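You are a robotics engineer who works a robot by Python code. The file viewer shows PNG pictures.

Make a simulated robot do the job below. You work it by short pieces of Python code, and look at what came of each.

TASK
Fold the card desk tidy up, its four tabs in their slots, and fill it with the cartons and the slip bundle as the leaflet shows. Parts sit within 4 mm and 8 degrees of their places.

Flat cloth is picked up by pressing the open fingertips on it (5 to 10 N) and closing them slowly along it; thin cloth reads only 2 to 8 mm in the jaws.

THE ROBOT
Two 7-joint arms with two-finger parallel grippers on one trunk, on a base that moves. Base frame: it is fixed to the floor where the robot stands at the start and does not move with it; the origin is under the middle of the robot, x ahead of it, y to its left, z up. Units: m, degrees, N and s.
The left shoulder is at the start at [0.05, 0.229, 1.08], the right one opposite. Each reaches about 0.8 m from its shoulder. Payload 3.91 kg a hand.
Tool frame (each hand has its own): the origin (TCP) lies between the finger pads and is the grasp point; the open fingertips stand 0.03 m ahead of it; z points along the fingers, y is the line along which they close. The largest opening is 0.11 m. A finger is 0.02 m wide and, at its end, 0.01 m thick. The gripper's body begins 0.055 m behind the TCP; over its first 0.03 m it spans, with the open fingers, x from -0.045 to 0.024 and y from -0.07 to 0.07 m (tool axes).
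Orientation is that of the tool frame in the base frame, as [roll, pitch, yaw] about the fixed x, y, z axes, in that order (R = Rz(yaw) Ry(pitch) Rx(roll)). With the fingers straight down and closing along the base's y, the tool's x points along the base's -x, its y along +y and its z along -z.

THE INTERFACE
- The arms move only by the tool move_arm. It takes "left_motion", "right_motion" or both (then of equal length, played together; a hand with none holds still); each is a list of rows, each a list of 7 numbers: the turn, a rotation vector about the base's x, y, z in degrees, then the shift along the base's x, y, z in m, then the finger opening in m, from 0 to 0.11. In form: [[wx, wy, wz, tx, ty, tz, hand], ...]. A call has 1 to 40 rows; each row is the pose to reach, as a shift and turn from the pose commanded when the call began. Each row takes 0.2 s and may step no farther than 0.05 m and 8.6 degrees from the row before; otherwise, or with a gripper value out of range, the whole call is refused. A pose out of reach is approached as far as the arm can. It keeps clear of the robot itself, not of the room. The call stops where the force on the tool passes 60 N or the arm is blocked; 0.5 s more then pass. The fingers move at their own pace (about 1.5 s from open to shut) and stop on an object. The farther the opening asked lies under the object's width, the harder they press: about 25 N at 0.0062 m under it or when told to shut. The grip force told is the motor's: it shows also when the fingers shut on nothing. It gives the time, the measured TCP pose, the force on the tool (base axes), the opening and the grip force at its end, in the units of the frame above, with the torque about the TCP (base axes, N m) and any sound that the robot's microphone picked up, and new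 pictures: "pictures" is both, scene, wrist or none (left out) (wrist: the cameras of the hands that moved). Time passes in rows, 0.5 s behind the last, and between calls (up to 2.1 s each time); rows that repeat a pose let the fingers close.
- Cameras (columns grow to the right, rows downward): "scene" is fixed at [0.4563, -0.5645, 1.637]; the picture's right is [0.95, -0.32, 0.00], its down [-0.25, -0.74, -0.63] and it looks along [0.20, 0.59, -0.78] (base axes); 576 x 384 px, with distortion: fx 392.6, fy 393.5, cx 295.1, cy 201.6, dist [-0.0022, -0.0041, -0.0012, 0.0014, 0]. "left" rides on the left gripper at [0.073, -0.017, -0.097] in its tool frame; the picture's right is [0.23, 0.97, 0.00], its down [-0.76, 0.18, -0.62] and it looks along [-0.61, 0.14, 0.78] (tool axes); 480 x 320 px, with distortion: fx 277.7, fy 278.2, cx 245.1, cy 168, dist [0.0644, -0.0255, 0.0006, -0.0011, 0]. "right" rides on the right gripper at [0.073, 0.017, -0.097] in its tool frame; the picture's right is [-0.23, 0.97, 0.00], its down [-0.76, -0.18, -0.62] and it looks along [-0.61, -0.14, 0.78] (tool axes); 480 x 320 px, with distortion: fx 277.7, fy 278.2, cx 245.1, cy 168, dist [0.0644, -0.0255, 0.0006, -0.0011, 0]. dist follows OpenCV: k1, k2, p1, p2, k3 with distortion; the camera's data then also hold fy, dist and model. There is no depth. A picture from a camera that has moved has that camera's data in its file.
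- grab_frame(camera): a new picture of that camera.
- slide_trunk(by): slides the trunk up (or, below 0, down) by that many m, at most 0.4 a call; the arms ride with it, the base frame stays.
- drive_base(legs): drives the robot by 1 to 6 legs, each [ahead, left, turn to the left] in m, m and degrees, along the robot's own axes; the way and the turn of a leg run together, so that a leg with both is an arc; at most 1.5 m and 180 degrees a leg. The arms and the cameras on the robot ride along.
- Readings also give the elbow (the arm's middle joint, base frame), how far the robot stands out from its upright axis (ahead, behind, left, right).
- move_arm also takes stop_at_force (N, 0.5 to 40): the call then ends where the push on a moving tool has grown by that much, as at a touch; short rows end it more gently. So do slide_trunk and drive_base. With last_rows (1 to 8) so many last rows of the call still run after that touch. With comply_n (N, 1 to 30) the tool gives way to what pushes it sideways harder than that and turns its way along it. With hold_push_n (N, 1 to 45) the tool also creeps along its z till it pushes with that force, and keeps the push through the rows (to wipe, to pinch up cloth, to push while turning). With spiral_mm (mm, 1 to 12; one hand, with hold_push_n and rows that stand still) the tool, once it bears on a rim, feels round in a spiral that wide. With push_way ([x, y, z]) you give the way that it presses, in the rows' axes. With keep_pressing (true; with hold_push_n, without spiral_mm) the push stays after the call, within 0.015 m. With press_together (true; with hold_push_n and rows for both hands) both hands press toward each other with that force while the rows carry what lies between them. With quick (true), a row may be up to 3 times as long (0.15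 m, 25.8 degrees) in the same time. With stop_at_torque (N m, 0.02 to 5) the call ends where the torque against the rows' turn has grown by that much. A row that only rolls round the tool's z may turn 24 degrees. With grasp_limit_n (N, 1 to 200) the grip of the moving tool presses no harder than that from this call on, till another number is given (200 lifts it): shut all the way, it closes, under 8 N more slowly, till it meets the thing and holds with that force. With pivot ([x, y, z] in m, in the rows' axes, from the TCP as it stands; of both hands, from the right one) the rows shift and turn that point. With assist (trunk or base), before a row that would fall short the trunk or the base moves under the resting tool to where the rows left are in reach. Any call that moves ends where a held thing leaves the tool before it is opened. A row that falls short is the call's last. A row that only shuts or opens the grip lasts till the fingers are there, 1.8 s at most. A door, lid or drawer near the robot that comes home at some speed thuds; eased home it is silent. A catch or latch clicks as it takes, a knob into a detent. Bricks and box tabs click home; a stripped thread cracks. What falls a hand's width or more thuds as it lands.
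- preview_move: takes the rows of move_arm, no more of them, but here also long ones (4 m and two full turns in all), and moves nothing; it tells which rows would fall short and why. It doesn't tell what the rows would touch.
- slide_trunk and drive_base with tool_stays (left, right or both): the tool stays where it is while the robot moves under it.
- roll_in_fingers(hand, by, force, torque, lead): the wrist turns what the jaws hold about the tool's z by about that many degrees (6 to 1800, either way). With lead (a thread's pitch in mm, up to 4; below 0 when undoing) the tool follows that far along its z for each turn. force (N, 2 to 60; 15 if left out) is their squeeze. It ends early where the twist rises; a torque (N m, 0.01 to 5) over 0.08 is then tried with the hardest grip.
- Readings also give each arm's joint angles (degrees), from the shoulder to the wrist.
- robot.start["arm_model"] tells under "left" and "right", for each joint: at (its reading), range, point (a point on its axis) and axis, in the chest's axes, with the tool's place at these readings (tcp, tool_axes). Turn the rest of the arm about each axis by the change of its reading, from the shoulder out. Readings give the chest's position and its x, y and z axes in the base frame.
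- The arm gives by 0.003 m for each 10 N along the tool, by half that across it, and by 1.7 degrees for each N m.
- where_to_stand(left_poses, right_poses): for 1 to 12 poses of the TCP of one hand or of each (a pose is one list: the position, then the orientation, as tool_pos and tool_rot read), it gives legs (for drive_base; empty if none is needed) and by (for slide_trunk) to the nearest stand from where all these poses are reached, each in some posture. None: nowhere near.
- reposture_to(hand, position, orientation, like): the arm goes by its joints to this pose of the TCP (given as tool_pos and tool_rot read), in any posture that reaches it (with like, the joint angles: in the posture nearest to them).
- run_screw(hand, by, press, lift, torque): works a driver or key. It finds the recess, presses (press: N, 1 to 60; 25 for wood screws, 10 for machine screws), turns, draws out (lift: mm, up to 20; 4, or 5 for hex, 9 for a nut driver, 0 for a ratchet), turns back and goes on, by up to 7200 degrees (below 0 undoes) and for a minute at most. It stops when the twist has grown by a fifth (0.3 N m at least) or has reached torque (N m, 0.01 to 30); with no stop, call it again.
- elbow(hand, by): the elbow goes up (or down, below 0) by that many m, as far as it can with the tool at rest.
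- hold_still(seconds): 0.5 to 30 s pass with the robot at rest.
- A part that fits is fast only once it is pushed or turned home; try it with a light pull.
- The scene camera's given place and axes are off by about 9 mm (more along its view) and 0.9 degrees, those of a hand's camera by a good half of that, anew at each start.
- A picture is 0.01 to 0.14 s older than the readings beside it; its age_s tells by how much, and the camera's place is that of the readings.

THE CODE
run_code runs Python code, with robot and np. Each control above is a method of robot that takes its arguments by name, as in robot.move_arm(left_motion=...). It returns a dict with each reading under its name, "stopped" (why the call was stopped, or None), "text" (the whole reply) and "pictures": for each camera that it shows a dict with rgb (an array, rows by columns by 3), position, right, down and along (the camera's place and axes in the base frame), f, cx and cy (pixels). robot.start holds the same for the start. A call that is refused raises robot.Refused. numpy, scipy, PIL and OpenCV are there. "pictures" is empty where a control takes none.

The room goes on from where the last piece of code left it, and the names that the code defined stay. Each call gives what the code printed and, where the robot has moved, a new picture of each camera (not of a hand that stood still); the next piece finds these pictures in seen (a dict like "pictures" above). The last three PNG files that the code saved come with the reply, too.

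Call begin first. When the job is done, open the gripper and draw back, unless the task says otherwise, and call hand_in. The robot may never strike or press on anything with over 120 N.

Request:
begin()

```text
The code runs in /workdir/runs/start0.
time: 0.0
left_tool_pos: [0.3823, 0.1666, 1.0896]
left_tool_rot: [-180.0, -0.1, -179.9]
left_ft_force: [0.5, 0.4, 1.1]
left_moment: [-0.01, 0.03, 0.04]
left_gripper_width: 0.1101
left_grasp_force: 0.0
left_joint angles: [106.8, 42.0, -72.3, 107.8, -67.7, 112.7, -107.6]
left_elbow: [0.2814, 0.4227, 1.1543]
right_tool_pos: [0.4827, -0.1965, 1.0956]
right_tool_rot: [-180.0, 0.0, 179.9]
right_ft_force: [-0.1, -0.5, 0.7]
right_moment: [-0.02, 0.01, -0.01]
right_gripper_width: 0.1098
right_grasp_force: 0.1
right_joint angles: [105.8, 36.4, -75.0, 84.0, -78.9, 115.2, -128.3]
right_elbow: [0.2983, -0.3981, 1.1588]
trunk travel left (down, up): [-0.3, 0.203]
robot x, y, heading: [-0.0007, -0.0003, -0.1]
stands out: [0.53, 0.295, 0.489, 0.467]
chest position: [-0.0007, -0.0005, 1.0809]
chest axes: [[1.0, 0.0, 0.0], [0.0, 1.0, 0.0], [0.0, 0.0, 1.0]]
at 0 s; pictures: scene, right, left
```

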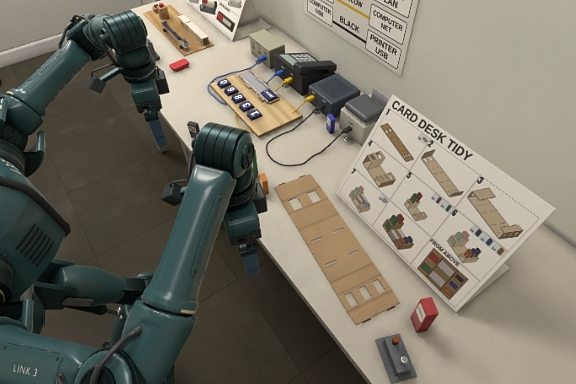

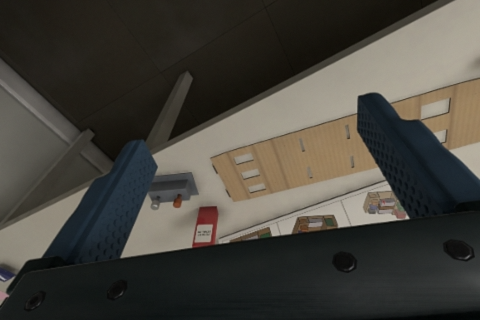

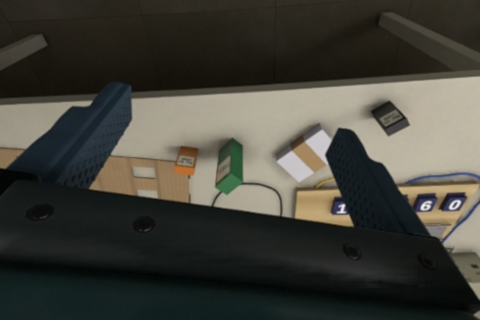

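```python
from PIL import Image
import cv2, json
st=robot.start
print(st.keys())
for k,v in st['pictures'].items():
    print(k,{a:b for a,b in v.items() if a!='rgb'})
print(st['arm_model'])
im=st['pictures']['scene']['rgb']
Image.fromarray(im[80:330,320:570]).resize((1250,1250),Image.LANCZOS).save('a.png')
Image.fromarray(im[150:384,230:464]).resize((1170,1170),Image.LANCZOS).save('b.png')
```

```text
dict_keys(['stopped', 'text', 'time', 'left_tool_pos', 'left_tool_rot', 'left_ft_force', 'left_moment', 'left_gripper_width', 'left_grasp_force', 'left_joint angles', 'left_elbow', 'right_tool_pos', 'right_tool_rot', 'right_ft_force', 'right_moment', 'right_gripper_width', 'right_grasp_force', 'right_joint angles', 'right_elbow', 'trunk travel left (down, up)', 'robot x, y, heading', 'stands out', 'chest position', 'chest axes', 'pictures', 'arm_model'])
scene {'position': array([ 0.4563, -0.5645,  1.637 ]), 'right': array([ 0.9481, -0.3179,  0.    ]), 'down': array([-0.2477, -0.7388, -0.6267]), 'along': array([ 0.1992,  0.5942, -0.7792]), 'f': 392.6, 'cx': 295.1, 'cy': 201.6, 'fy': 393.5, 'dist': array([-0.0022, -0.0041, -0.0012,  0.0014,  0.    ]), 'model': 'radial', 'age_s': 0.096}
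right {'position': array([ 0.41  , -0.1825,  1.1939]), 'right': array([ 2.264e-01,  9.740e-01, -8.000e-04]), 'down': array([ 0.7613, -0.1765,  0.6239]), 'along': array([ 0.6075, -0.1419, -0.7816]), 'f': 277.7, 'cx': 245.1, 'cy': 168.0, 'fy': 278.2, 'dist': array([ 0.0644, -0.0255,  0.0006, -0.0011,  0.    ]), 'model': 'radial', 'age_s': 0.121}
left {'position': array([0.3087, 0.1487, 1.1863]), 'right': array([-0.2291,  0.9733, -0.0014]), 'down': array([0.7606, 0.18  , 0.6238]), 'along': array([ 0.6075,  0.1419, -0.7816]), 'f': 277.7, 'cx': 245.1, 'cy': 168.0, 'fy': 278.2, 'dist': array([ 0.0644, -0.0255,  0.0006, -0.0011,  0.    ]), 'model': 'radial', 'age_s': 0.119}
{'left': {'at': [106.82, 42.02, -72.34, 107.79, -67.72, 112.73, -107.6], 'range': [[-66.0, 170.0], [-23.0, 147.0], [-147.0, 147.0], [2.0, 144.0], [-164.0, 164.0], [-115.0, 115.0], [-172.0, 172.0]], 'point': [[0.05, 0.1646, 0.0], [0.05, 0.229, 0.0], [0.1161, 0.2912, 0.02], [0.2809, 0.4223, 0.0762], [0.3246, 0.3464, 0.1203], [0.3818, 0.1672, 0.1991], [0.3818, 0.1672, 0.1441]], 'axis': [[0.0, -1.0, 0.0], [-0.2894, 0.0, 0.9572], [-0.7111, -0.6694, -0.215], [0.4702, -0.2254, -0.8533], [-0.2804, 0.8786, -0.3866], [0.9526, 0.3041, 0.0003], [-0.0004, 0.0001, 1.0]], 'slides': [False, False, False, False, False, False, False], 'tcp': [0.3818, 0.1672, 0.0091], 'tool_axes': [[-1.0, -0.0018, -0.0004], [-0.0018, 1.0, -0.0001], [0.0004, -0.0001, -1.0]]}, 'right': {'at': [105.78, 36.44, -75.04, 83.96, -78.85, 115.16, -128.28], 'range': [[-66.0, 170.0], [-23.0, 147.0], [-147.0, 147.0], [2.0, 144.0], [-164.0, 164.0], [-115.0, 115.0], [-172.0, 172.0]], 'point': [[0.05, -0.1646, 0.0], [0.05, -0.229, 0.0], [0.122, -0.2842, 0.0203], [0.2996, -0.3976, 0.0759], [0.3679, -0.3428, 0.1202], [0.4822, -0.1979, 0.207], [0.4822, -0.1979,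 0.152]], 'axis': [[0.0, -1.0, 0.0], [0.2719, 0.0, -0.9623], [0.7742, -0.5939, 0.2188], [-0.4103, -0.2077, 0.888], [0.5607, 0.7105, 0.4252], [-0.785, 0.6195, 0.0], [0.0, 0.0, -1.0]], 'slides': [False, False, False, False, False, False, False], 'tcp': [0.4822, -0.1979, 0.017], 'tool_axes': [[-1.0, 0.0, 0.0], [0.0, 1.0, 0.0], [0.0, 0.0, -1.0]]}}
at 0 s; pictures: a.png, b.png
```

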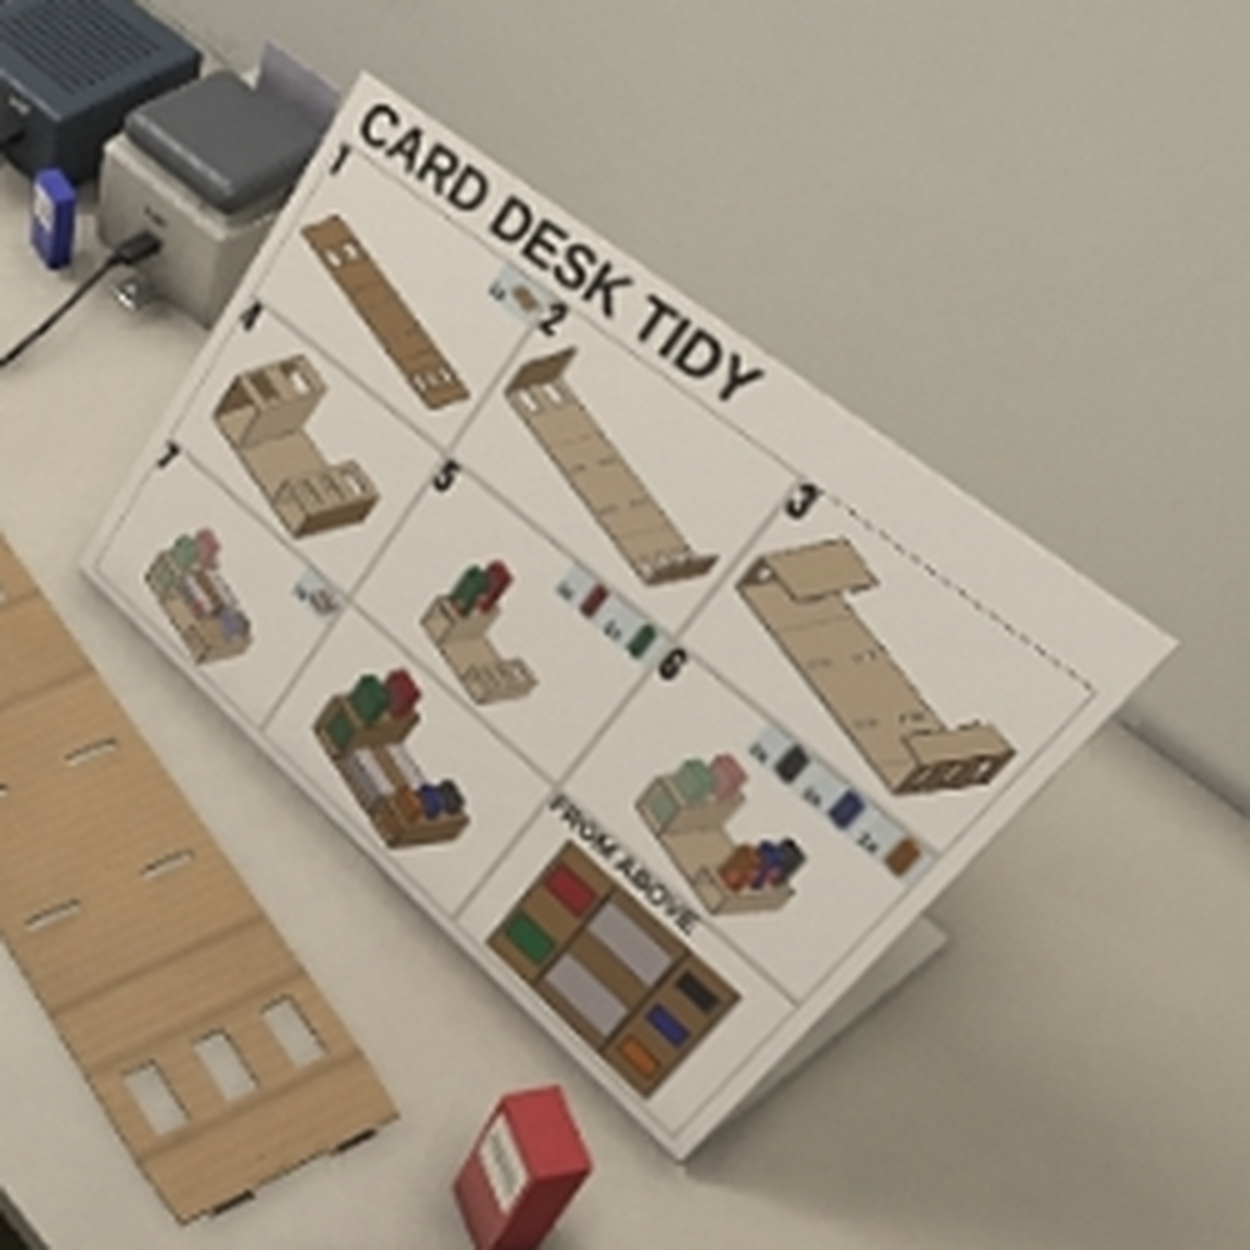

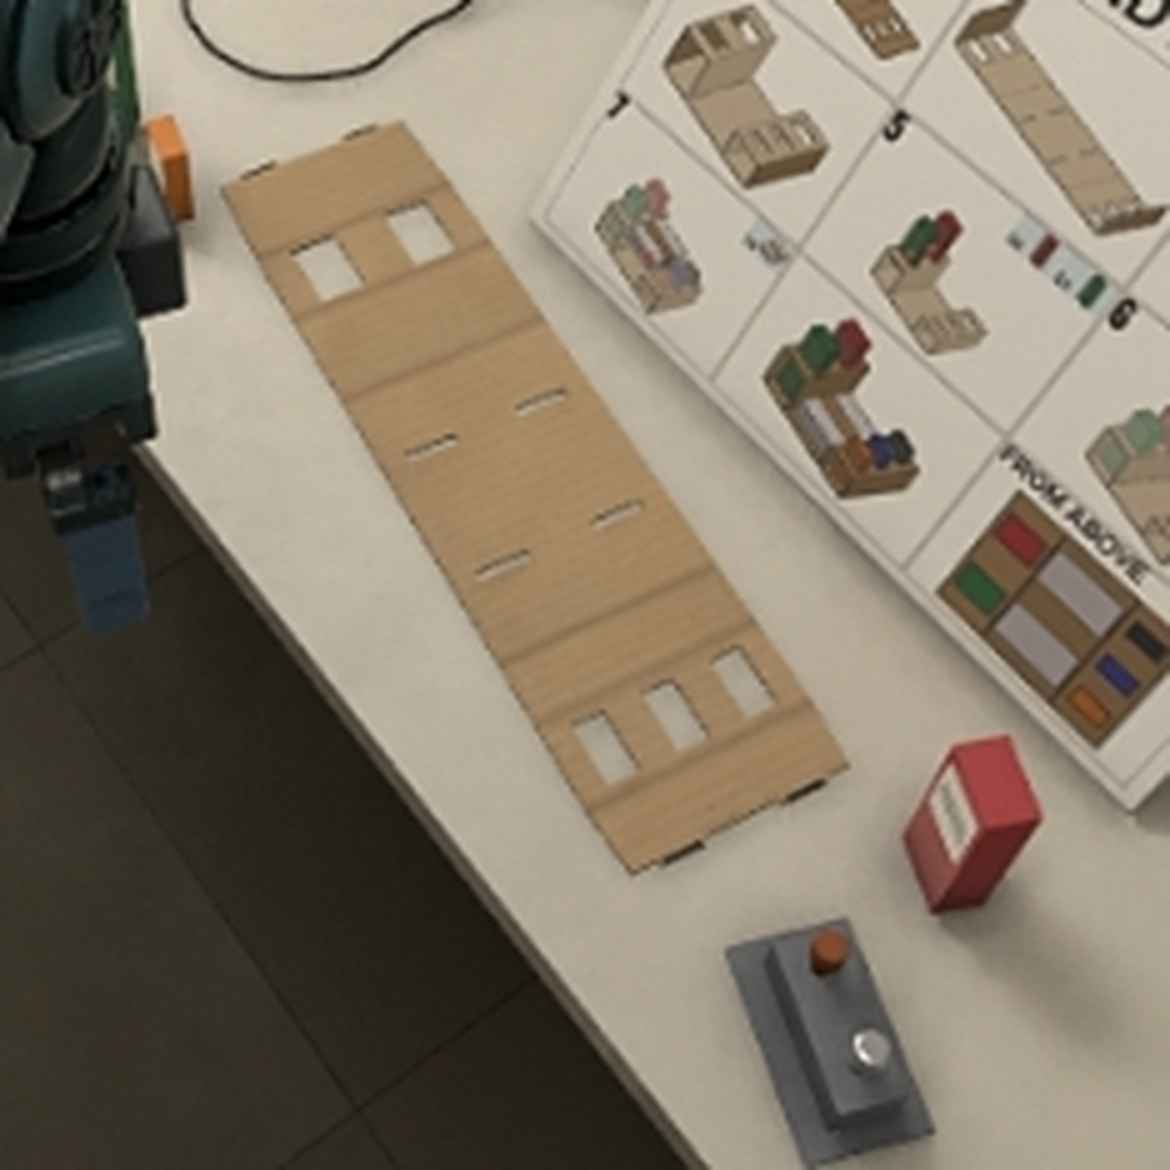

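```python
from scipy.spatial.transform import Rotation as Rot
from scipy.optimize import least_squares
np.set_printoptions(precision=4,suppress=True,linewidth=160)
def Kof(c): return np.array([[c['f'],0,c['cx']],[0,c.get('fy',c['f']),c['cy']],[0,0,1.]])
def Rc(c): return np.array([c['right'],c['down'],c['along']]).T
def ray(c,uv):
    p=cv2.undistortPoints(np.array(uv,float).reshape(-1,1,2),Kof(c),np.array(c['dist'],float)).reshape(-1,2)
    d=np.c_[p,np.ones(len(p))]@Rc(c).T
    d/=np.linalg.norm(d,axis=1)[:,None]
    return d if len(d)>1 else d[0]
def onz(c,uv,z):
    d=np.atleast_2d(ray(c,uv)); p=np.array(c['position'])
    r=p+d*((z-p[2])/d[:,2])[:,None]
    return r if len(r)>1 else r[0]
def proj(c,P):
    P=np.atleast_2d(np.array(P,float)); q=(P-np.array(c['position']))@Rc(c)
    uv,_=cv2.projectPoints(q,np.zeros(3),np.zeros(3),Kof(c),np.array(c['dist'],float))
    uv=uv.reshape(-1,2); return uv if len(uv)>1 else uv[0]
def tri(obs):
    A=np.zeros((3,3));b=np.zeros(3)
    for c,uv in obs:
        d=ray(c,uv);M=np.eye(3)-np.outer(d,d);A+=M;b+=M@np.array(c['position'])
    P=np.linalg.solve(A,b)
    return P,[np.round(proj(c,P)-uv,1) for c,uv in obs]
def zoom(c,box=None,s=3,name='z.png',grid=True,pts=None):
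    im=c['rgb'] if isinstance(c,dict) else c
    if box is None: box=(0,0,im.shape[1],im.shape[0])
    x0,y0,x1,y1=[int(b) for b in box]
    x0=max(x0,0);y0=max(y0,0);x1=min(x1,im.shape[1]);y1=min(y1,im.shape[0])
    o=np.array(Image.fromarray(im[y0:y1,x0:x1]).resize(((x1-x0)*s,(y1-y0)*s),Image.BICUBIC))
    if grid:
        step=20 if s<6 else 10
        for x in range((x0//step+1)*step,x1,step):
            X=int((x-x0+.5)*s); cv2.line(o,(X,0),(X,8),(255,255,0),1); cv2.putText(o,str(x),(X-12,20),0,.38,(255,255,0),1)
        for y in range((y0//step+1)*step,y1,step):
            Y=int((y-y0+.5)*s); cv2.line(o,(0,Y),(8,Y),(255,255,0),1); cv2.putText(o,str(y),(10,Y+4),0,.38,(255,255,0),1)
    if pts is not None:
        for u,v in np.atleast_2d(pts):
            cv2.drawMarker(o,(int((u-x0+.5)*s),int((v-y0+.5)*s)),(255,0,255),cv2.MARKER_CROSS,9,1)
    Image.fromarray(o).save(name)
S0=st['pictures']
sc=S0['scene'];r0=S0['right'];l0=S0['left']
print(tri([(sc,(356.5,324.5)),(r0,(211,158))]))
print(tri([(sc,(399.5,303)),(r0,(234,202))]))
print(tri([(sc,(395.5,339.5)),(r0,(177,204))]))
print(tri([(sc,(310,174)),(l0,(190,205))]))
zoom(r0,s=3,name='a.png');zoom(l0,s=3,name='b.png');zoom(sc,s=2,name='c.png')
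```

```text
(array([ 0.6802, -0.3022,  0.8096]), [array([-1.5,  2.3]), array([2.3, 2.5])])
(array([ 0.7908, -0.2892,  0.8122]), [array([-1.1,  2.5]), array([2.2, 2.1])])
(array([ 0.726 , -0.3715,  0.861 ]), [array([-1.7,  2.9]), array([2.6, 2.7])])
(array([0.7322, 0.1396, 0.8069]), [array([-1.7,  3.6]), array([1.9, 5.4])])
at 0 s; pictures: a.png, b.png, c.png
```

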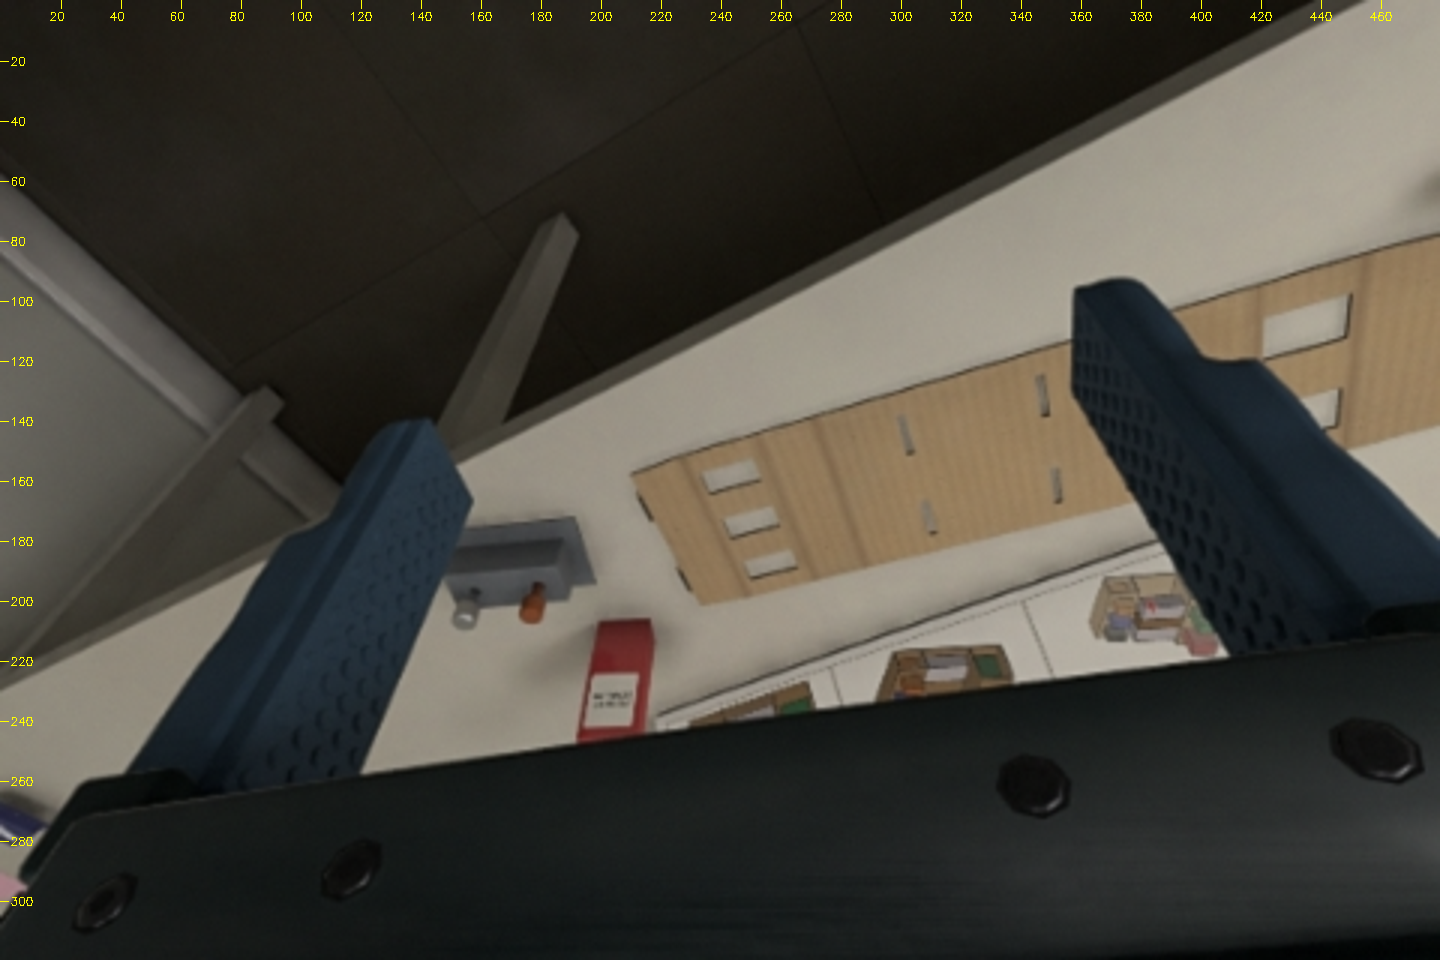

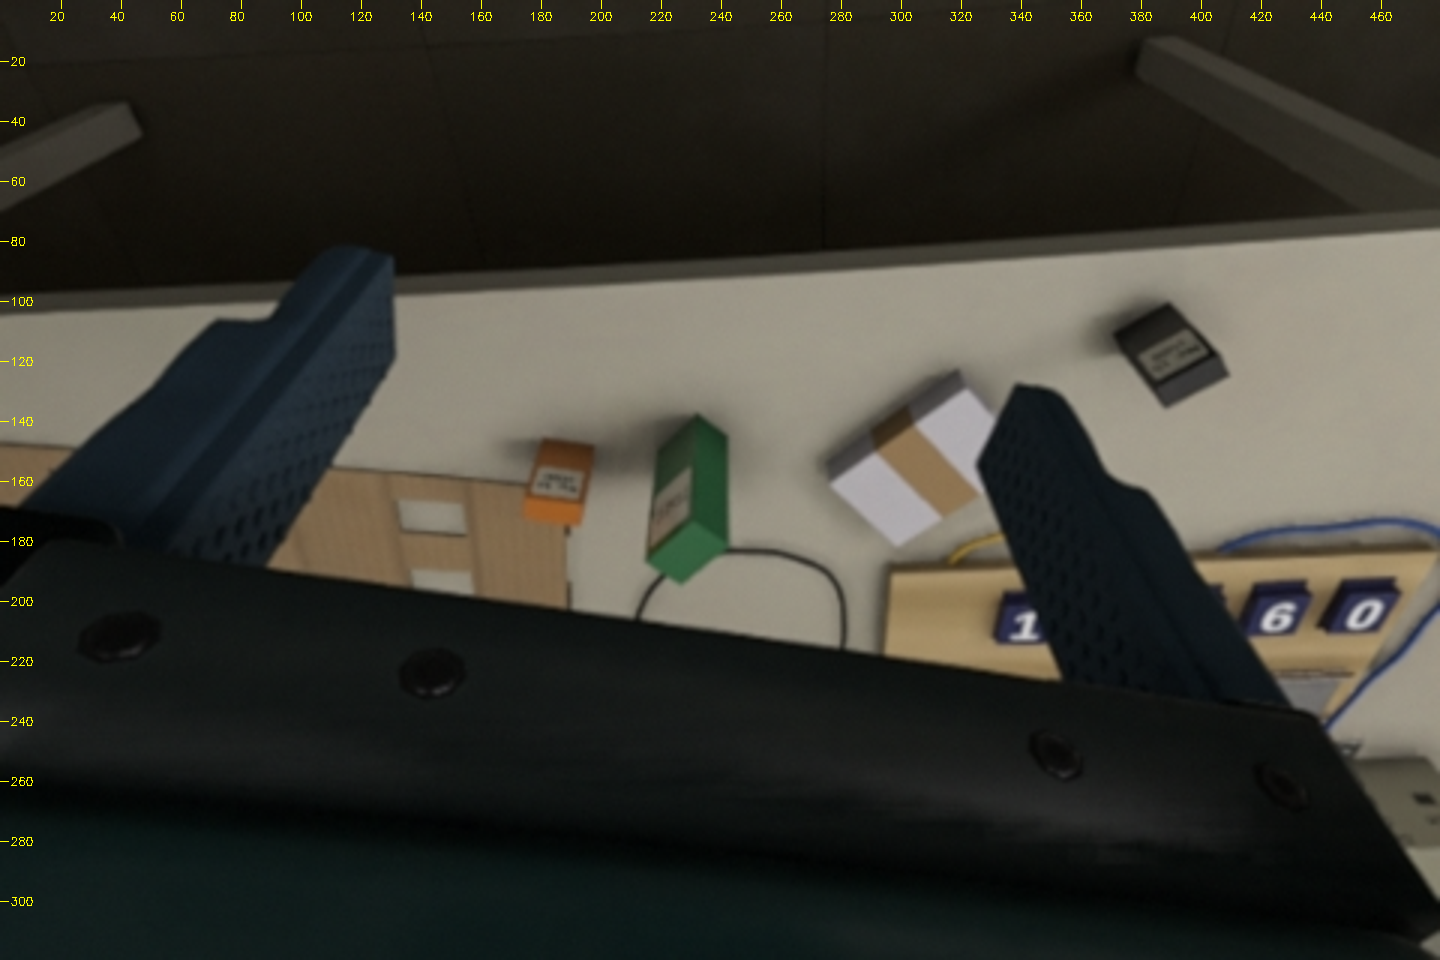

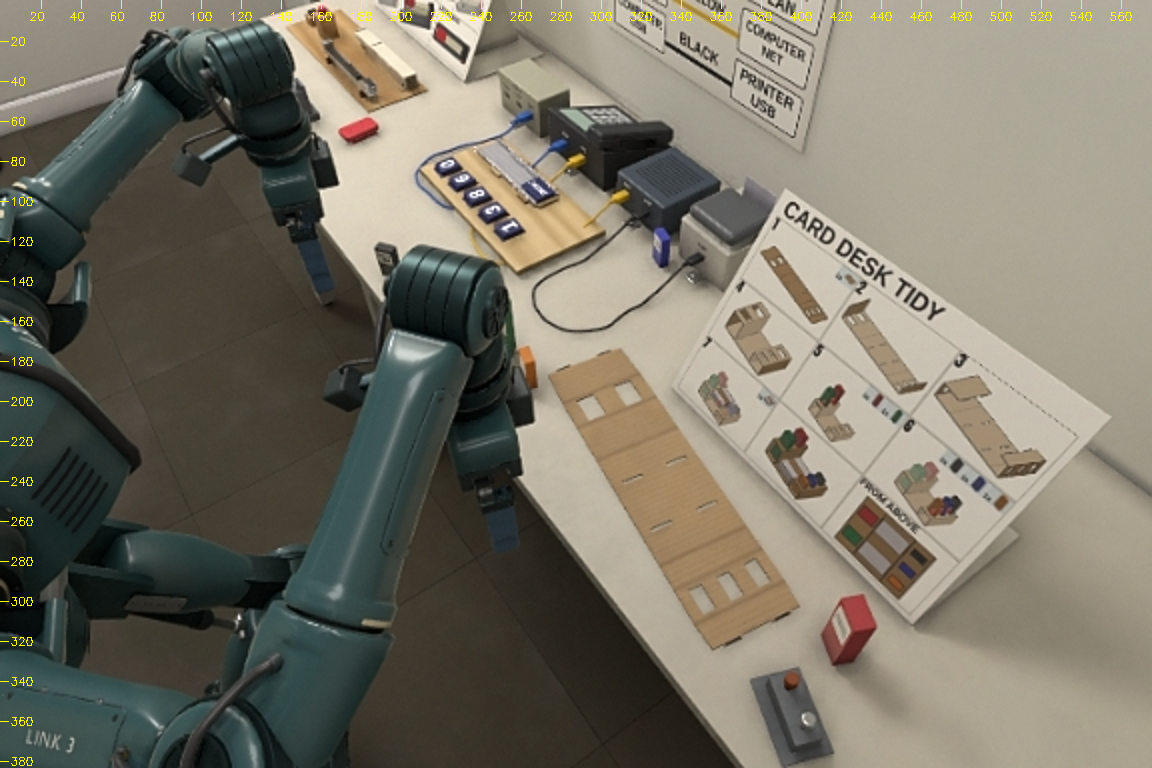

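```python
def ortho(c,z,xr,yr,res=0.001,name='o.png',step=0.05):
    # picture up = +x, picture left = +y
    xs=np.arange(xr[1],xr[0],-res); ys=np.arange(yr[1],yr[0],-res)
    Y,X=np.meshgrid(ys,xs)
    P=np.c_[X.ravel(),Y.ravel(),np.full(X.size,z)]
    q=(P-np.array(c['position']))@Rc(c)
    x=q[:,0]/q[:,2];y=q[:,1]/q[:,2];k1,k2,p1,p2,k3=c['dist'];r2=x*x+y*y
    f=1+k1*r2+k2*r2*r2
    xd=x*f+2*p1*x*y+p2*(r2+2*x*x);yd=y*f+p1*(r2+2*y*y)+2*p2*x*y
    u=c['f']*xd+c['cx'];v=c['fy']*yd+c['cy']
    bad=(q[:,2]<=0)|(r2>2.0);u[bad]=-99
    o=cv2.remap(c['rgb'],u.reshape(X.shape).astype('f4'),v.reshape(X.shape).astype('f4'),cv2.INTER_CUBIC)
    o=np.ascontiguousarray(o)
    if name:
        g=o.copy()
        for x in np.arange(np.ceil(xr[0]/step)*step,xr[1],step):
            r=int(round((xr[1]-x)/res));cv2.line(g,(0,r),(10,r),(255,255,0),1);cv2.putText(g,'%.2f'%x,(12,r+4),0,.4,(255,255,0),1)
            for y in np.arange(np.ceil(yr[0]/step)*step,yr[1],step):
                cv2.drawMarker(g,(int(round((yr[1]-y)/res)),r),(0,255,255),cv2.MARKER_CROSS,5,1)
        for y in np.arange(np.ceil(yr[0]/step)*step,yr[1],step):
            r=int(round((yr[1]-y)/res));cv2.line(g,(r,0),(r,10),(255,255,0),1);cv2.putText(g,'%.2f'%y,(r-14,22),0,.4,(255,255,0),1)
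        Image.fromarray(g).save(name)
    return o
_=ortho(sc,0.81,(0.35,1.2),(-0.6,0.7),name='a.png')
_=ortho(l0,0.81,(0.35,1.2),(-0.6,0.7),name='b.png')
_=ortho(r0,0.81,(0.35,1.2),(-0.6,0.7),name='c.png')
```

```text
at 0 s; pictures: a.png, b.png, c.png
```

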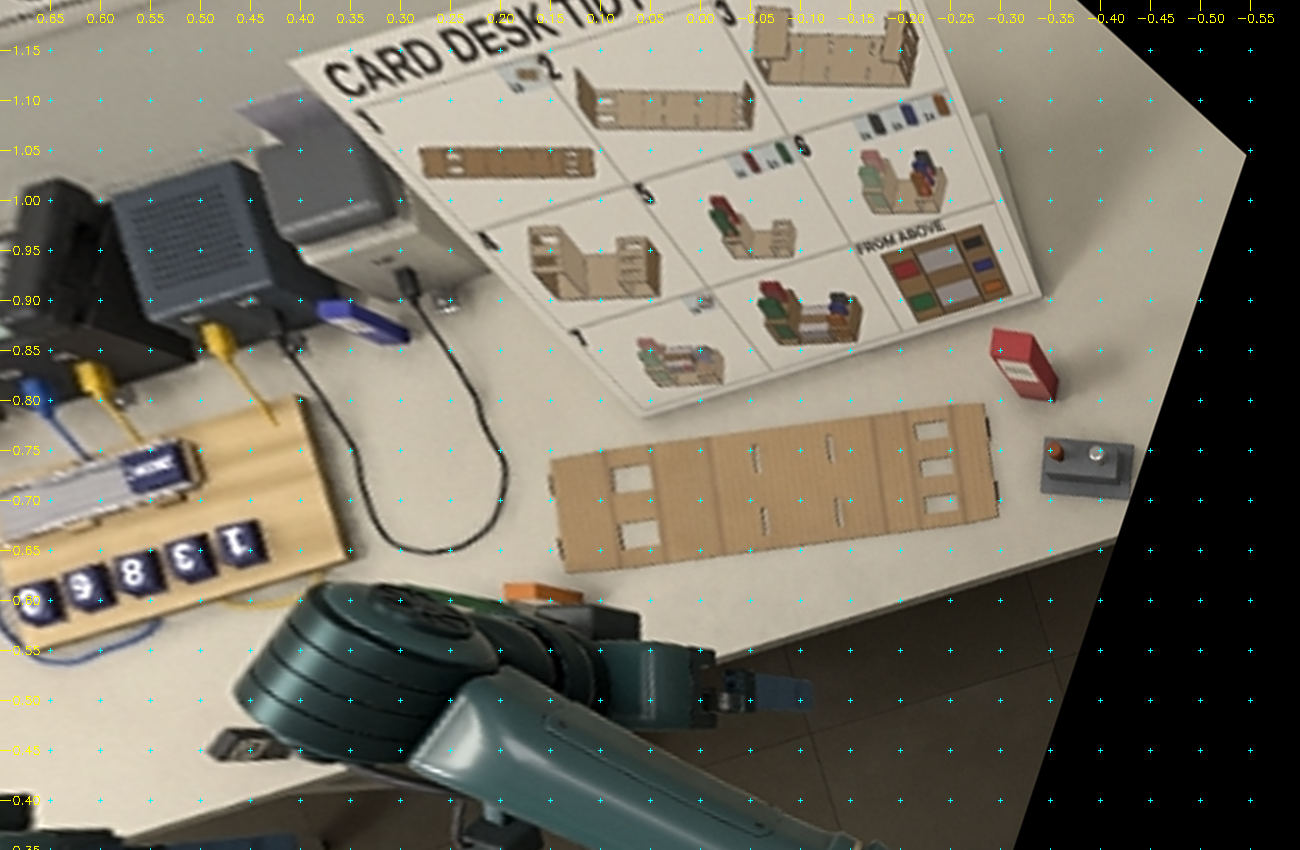

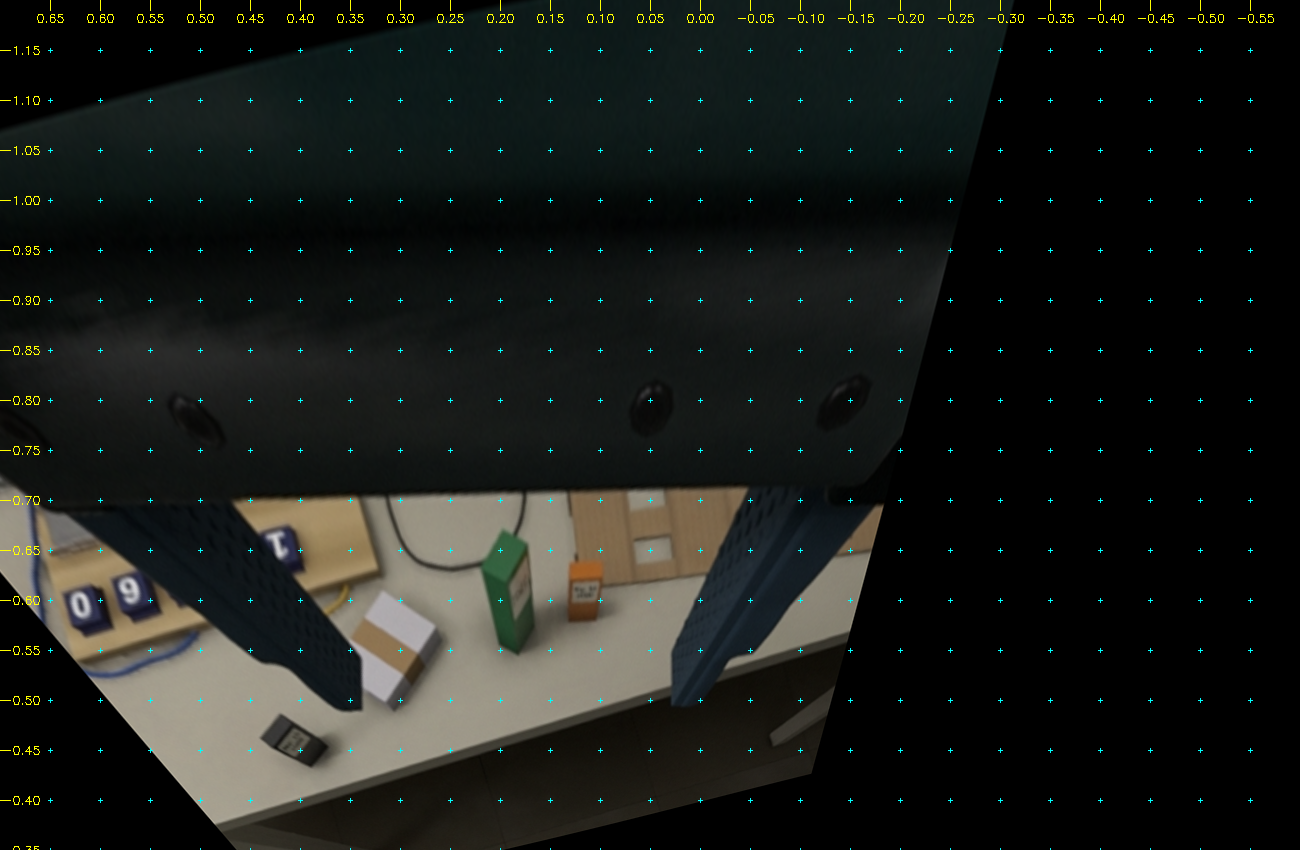

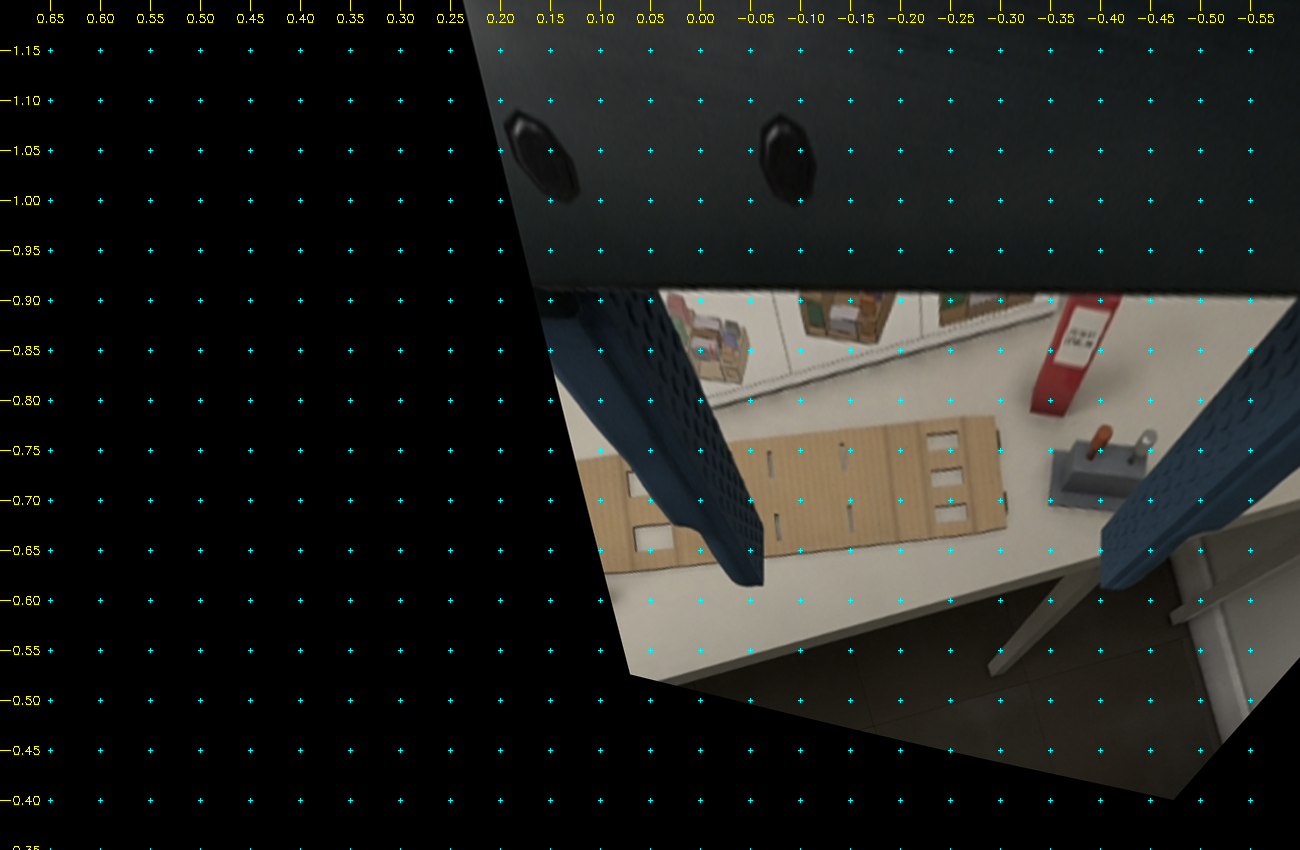

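```python
print('legs',onz(r0,(187,77),0),onz(l0,(40,42),0),onz(l0,(385,20),0))
last=dict(st)
def Rm(rpy): return Rot.from_euler('xyz',rpy,degrees=True).as_matrix()
def rpy(R): return Rot.from_matrix(R).as_euler('xyz',degrees=True)
def Rz(a): return Rot.from_euler('z',a,degrees=True).as_matrix()
def Rax(ax,a): return Rot.from_rotvec(np.array(ax,float)/np.linalg.norm(ax)*np.radians(a)).as_matrix()
DOWN=np.diag([-1.,1,-1])
def meas(h): return np.array(last[h+'_tool_pos'],float),Rm(last[h+'_tool_rot'])
cmd={};grip={'left':0.11,'right':0.11}
def sync(h=None):
    for k in ([h] if h else ['left','right']): cmd[k]=meas(k)
sync()
def upd(r):
    last.update({k:v for k,v in r.items() if k!='pictures'}); return r
def show(r=None,hands=('left','right')):
    r=r or last
    for h in hands:
        print(h,np.array(r[h+'_tool_pos']),np.array(r[h+'_tool_rot']),'F',r[h+'_ft_force'],'M',r[h+'_moment'],'w',r[h+'_gripper_width'],'g',r[h+'_grasp_force'])
    known=('time','left_','right_','trunk','robot x','stands','chest')
    ex=[l for l in r['text'].split('\n') if not l.startswith(known)]
    print('  t',r['time'],'stopped',r['stopped'],ex)
r=upd(robot.drive_base(legs=[[0.12,-0.12,0],[0.08,0,7]]))
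print(r['text']);sync()
```

```text
legs [ 0.7908 -0.5302  0.    ] [ 0.801  -0.5622  0.    ] [0.4155 0.7143 0.    ]
time: 2.6
left_tool_pos: [0.5581, 0.098, 1.0879]
left_tool_rot: [180.0, 0.0, -173.0]
left_ft_force: [0.9, -0.8, 0.1]
left_moment: [0.02, 0.04, 0.01]
left_gripper_width: 0.1101
left_grasp_force: 0.1
left_joint angles: [106.8, 42.0, -72.3, 107.8, -67.7, 112.7, -107.6]
left_elbow: [0.4255, 0.3387, 1.1561]
right_tool_pos: [0.7026, -0.2523, 1.097]
right_tool_rot: [180.0, 0.0, -173.0]
right_ft_force: [0.5, 0.5, 0.4]
right_moment: [-0.01, 0.02, 0.03]
right_gripper_width: 0.1098
right_grasp_force: 0.0
right_joint angles: [105.8, 36.4, -75.0, 84.0, -78.9, 115.2, -128.3]
right_elbow: [0.5459, -0.4738, 1.1555]
trunk travel left (down, up): [-0.3, 0.203]
robot x, y, heading: [0.1966, -0.1155, 6.8]
stands out: [0.53, 0.295, 0.489, 0.467]
chest position: [0.1995, -0.1135, 1.079]
chest axes: [[0.9926, 0.1218, -0.0005], [-0.1218, 0.9926, 0.0], [0.0004, 0.0, 1.0]]
at 3 s; pictures: scene, right, left
```

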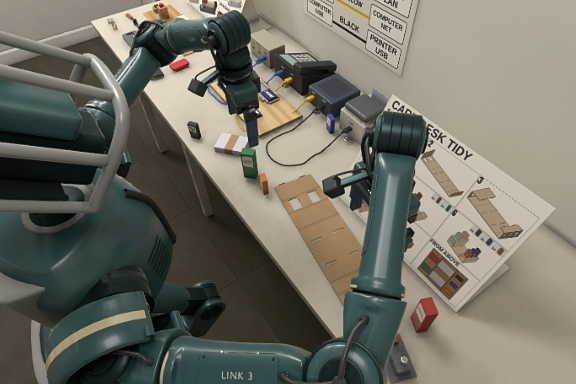

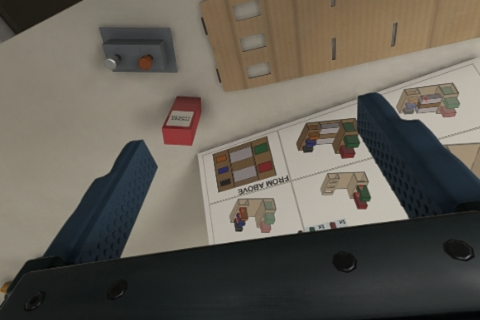

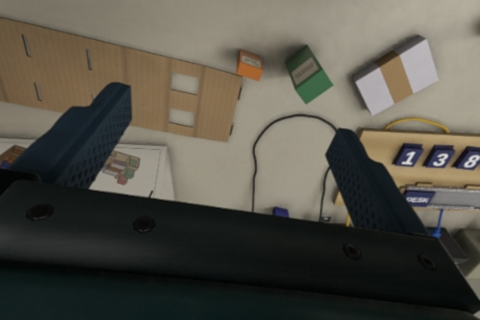

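```python
S1=dict(seen)
def rows_to(h,poses,v=0.03,w=7.0):
    # poses: list of (p,R,g); returns list of absolute poses sampled at row steps
    p0,R0=cmd[h];g0=grip[h];out=[]
    for p,R,g in poses:
        p=p0 if p is None else np.array(p,float);R=R0 if R is None else R;g=g0 if g is None else g
        rv=Rot.from_matrix(R@R0.T).as_rotvec()
        n=max(1,int(np.ceil(np.linalg.norm(p-p0)/v-1e-6)),int(np.ceil(np.degrees(np.linalg.norm(rv))/w-1e-6)))
        for i in range(1,n+1):
            out.append((p0+(p-p0)*i/n,Rot.from_rotvec(rv*i/n).as_matrix()@R0,g))
        p0,R0,g0=p,R,g
    return out
def rel(h,seq):
    p0,R0=cmd[h]
    return [list(np.degrees(Rot.from_matrix(R@R0.T).as_rotvec()))+list(p-p0)+[float(g)] for p,R,g in seq]
def play(seqs,**kw):
    n=max(len(s) for s in seqs.values())
    seqs={h:s+[s[-1]]*(n-len(s)) for h,s in seqs.items()}
    for i in range(0,n,40):
        a={h+'_motion':rel(h,s[i:i+40]) for h,s in seqs.items()}
        r=upd(robot.move_arm(**a,**kw))
        for h,s in seqs.items():
            p,R,g=s[i:i+40][-1];cmd[h]=(p,R);grip[h]=g
            pm,Rm_=meas(h)
            if r['stopped'] or np.linalg.norm(pm-p)>0.012 or 'hold_push_n' in kw or 'comply_n' in kw:
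                if not r['stopped'] and 'hold_push_n' not in kw: print('!! off target',h,pm-p)
                sync(h)
        if r['stopped']: break
    return r
def go(h,p=None,R=None,g=None,v=0.03,w=7.0,hold=0,**kw):
    s=rows_to(h,[(p,R,g)],v,w);s+= [s[-1]]*hold
    return play({h:s},**kw)
def path(h,poses,v=0.03,w=7.0,hold=0,**kw):
    s=rows_to(h,poses,v,w);s+= [s[-1]]*hold
    return play({h:s},**kw)
def prev(h,poses):
    p0,R0=cmd[h]
    s=[(np.array(p,float),R,0.05) for p,R in poses]
    r=robot.preview_move(**{h+'_motion':rel(h,s)})
    return r['text']
def grab(cam):
    c=robot.grab_frame(camera=cam)['pictures'][cam]
    if cam!='scene':
        c['tp'],c['tR']=meas(cam);c['hand']=cam
    return c
print(tri([(sc,(457,311.5)),(S1['right'],(197.5,152.5))]))
print(tri([(sc,(336,193)),(S1['left'],(169,146))]))
print(tri([(sc,(310,174)),(S1['left'],(227,141))]))
print(tri([(sc,(399.5,303)),(S1['right'],(222,92))]))
zoom(S1['right'],s=3,name='a.png');zoom(S1['left'],s=3,name='b.png')
```

```text
(array([ 0.8894, -0.3493,  0.8248]), [array([-3.2,  2.7]), array([1.7, 5.2])])
(array([0.7724, 0.0463, 0.8189]), [array([-1.9,  2.4]), array([0.3, 5.1])])
(array([0.7275, 0.1297, 0.8244]), [array([-1.9,  2.3]), array([0.2, 5.3])])
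(array([ 0.7823, -0.2928,  0.8342]), [array([-1.7,  0.9]), array([0.4, 3.2])])
at 3 s; pictures: a.png, b.png
```

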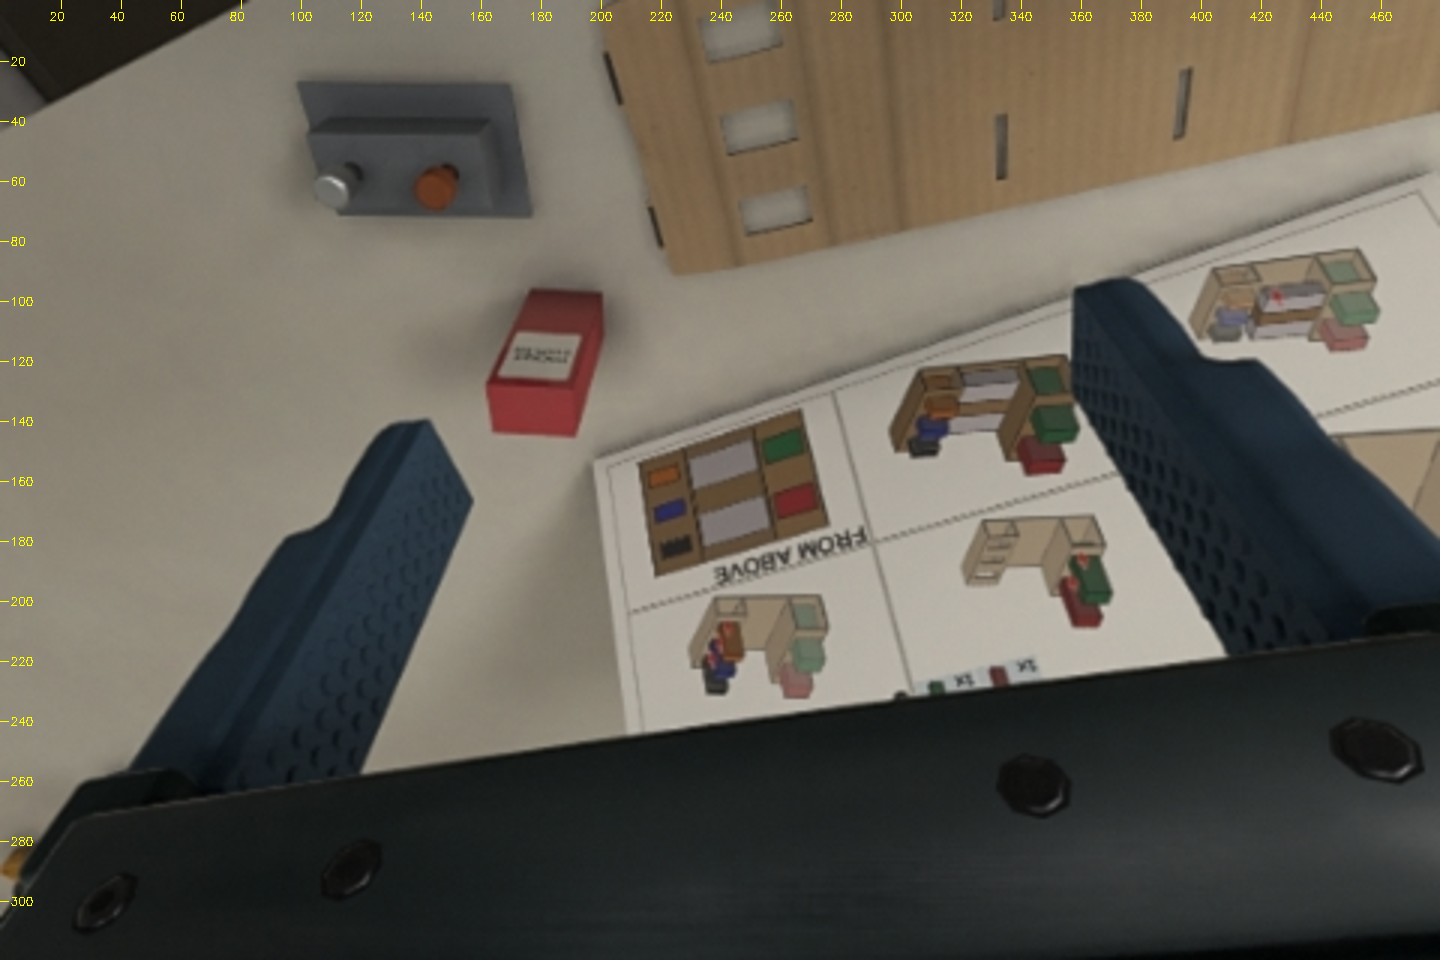

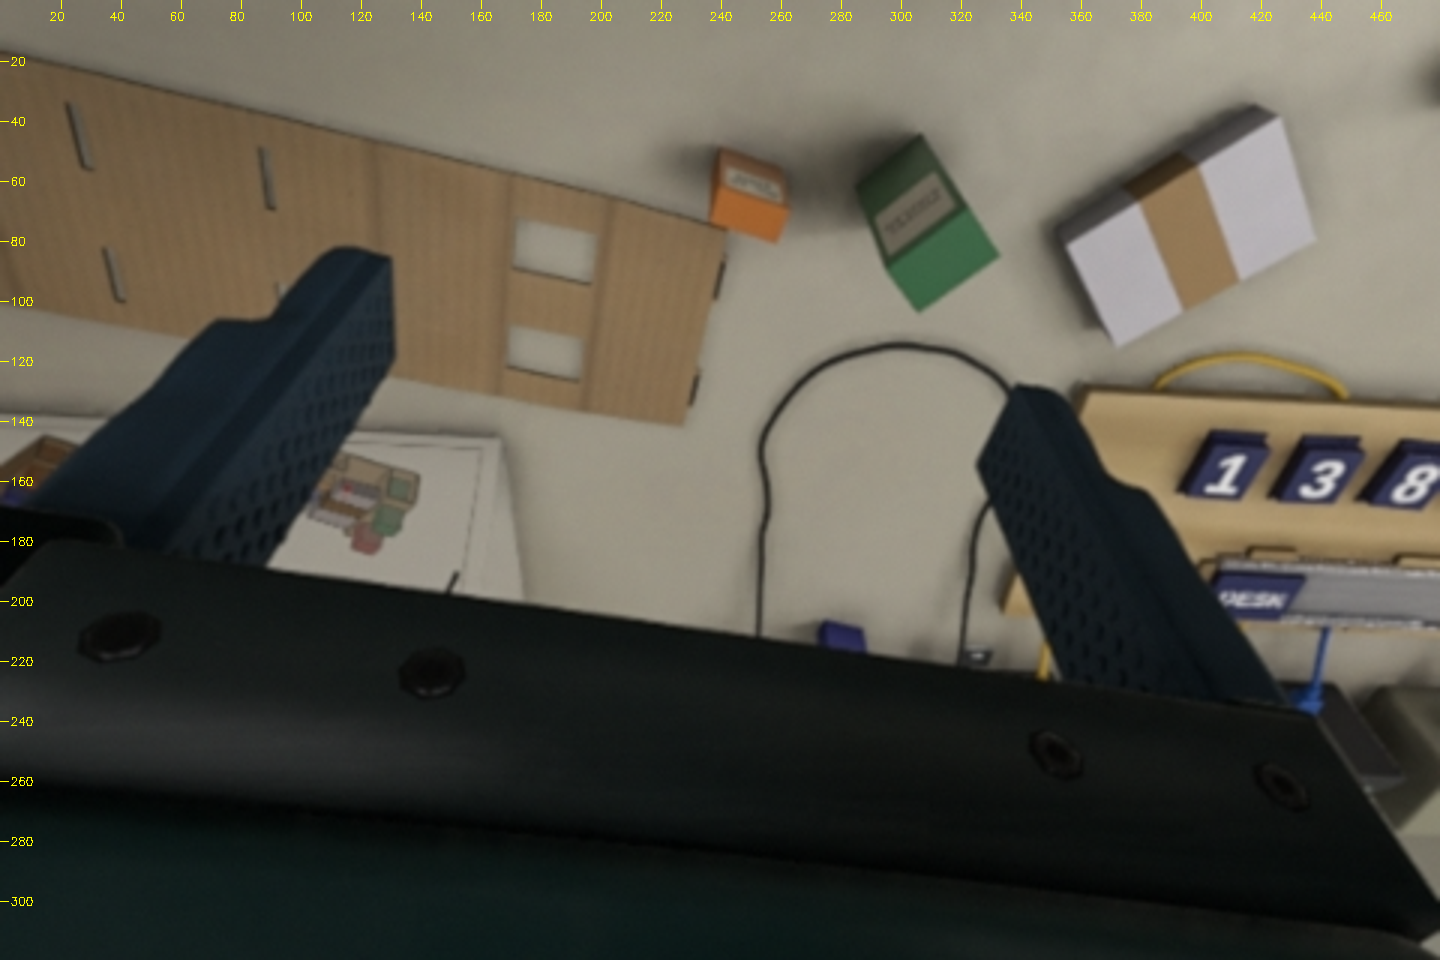

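```python
def RT(psi,tilt=0,roll=0): return Rz(psi)@Rax([0,1,0],-tilt)@Rax([1,0,0],roll)@DOWN
views=[]
print(prev('right',[((0.78,-0.17,1.04),RT(28,35))]))
r=go('right',(0.78,-0.17,1.04),RT(28,35));show(hands=['right'])
c=grab('right');views.append(c)
zoom(c['rgb'][::-1,::-1],s=3,name='a.png',grid=False)
```

```text
every row is in reach
right [ 0.7801 -0.1689  1.0395] [-179.8   35.2 -152. ] F [-1.5, 0.6, -0.2] M [0.01, 0.03, 0.03] w 0.1098 g 0.0
  t 4.4 stopped None ["right joints allow a turn about the tool's z of: [320.0, -30.0]"]
at 4 s; pictures: scene, right, a.png
```

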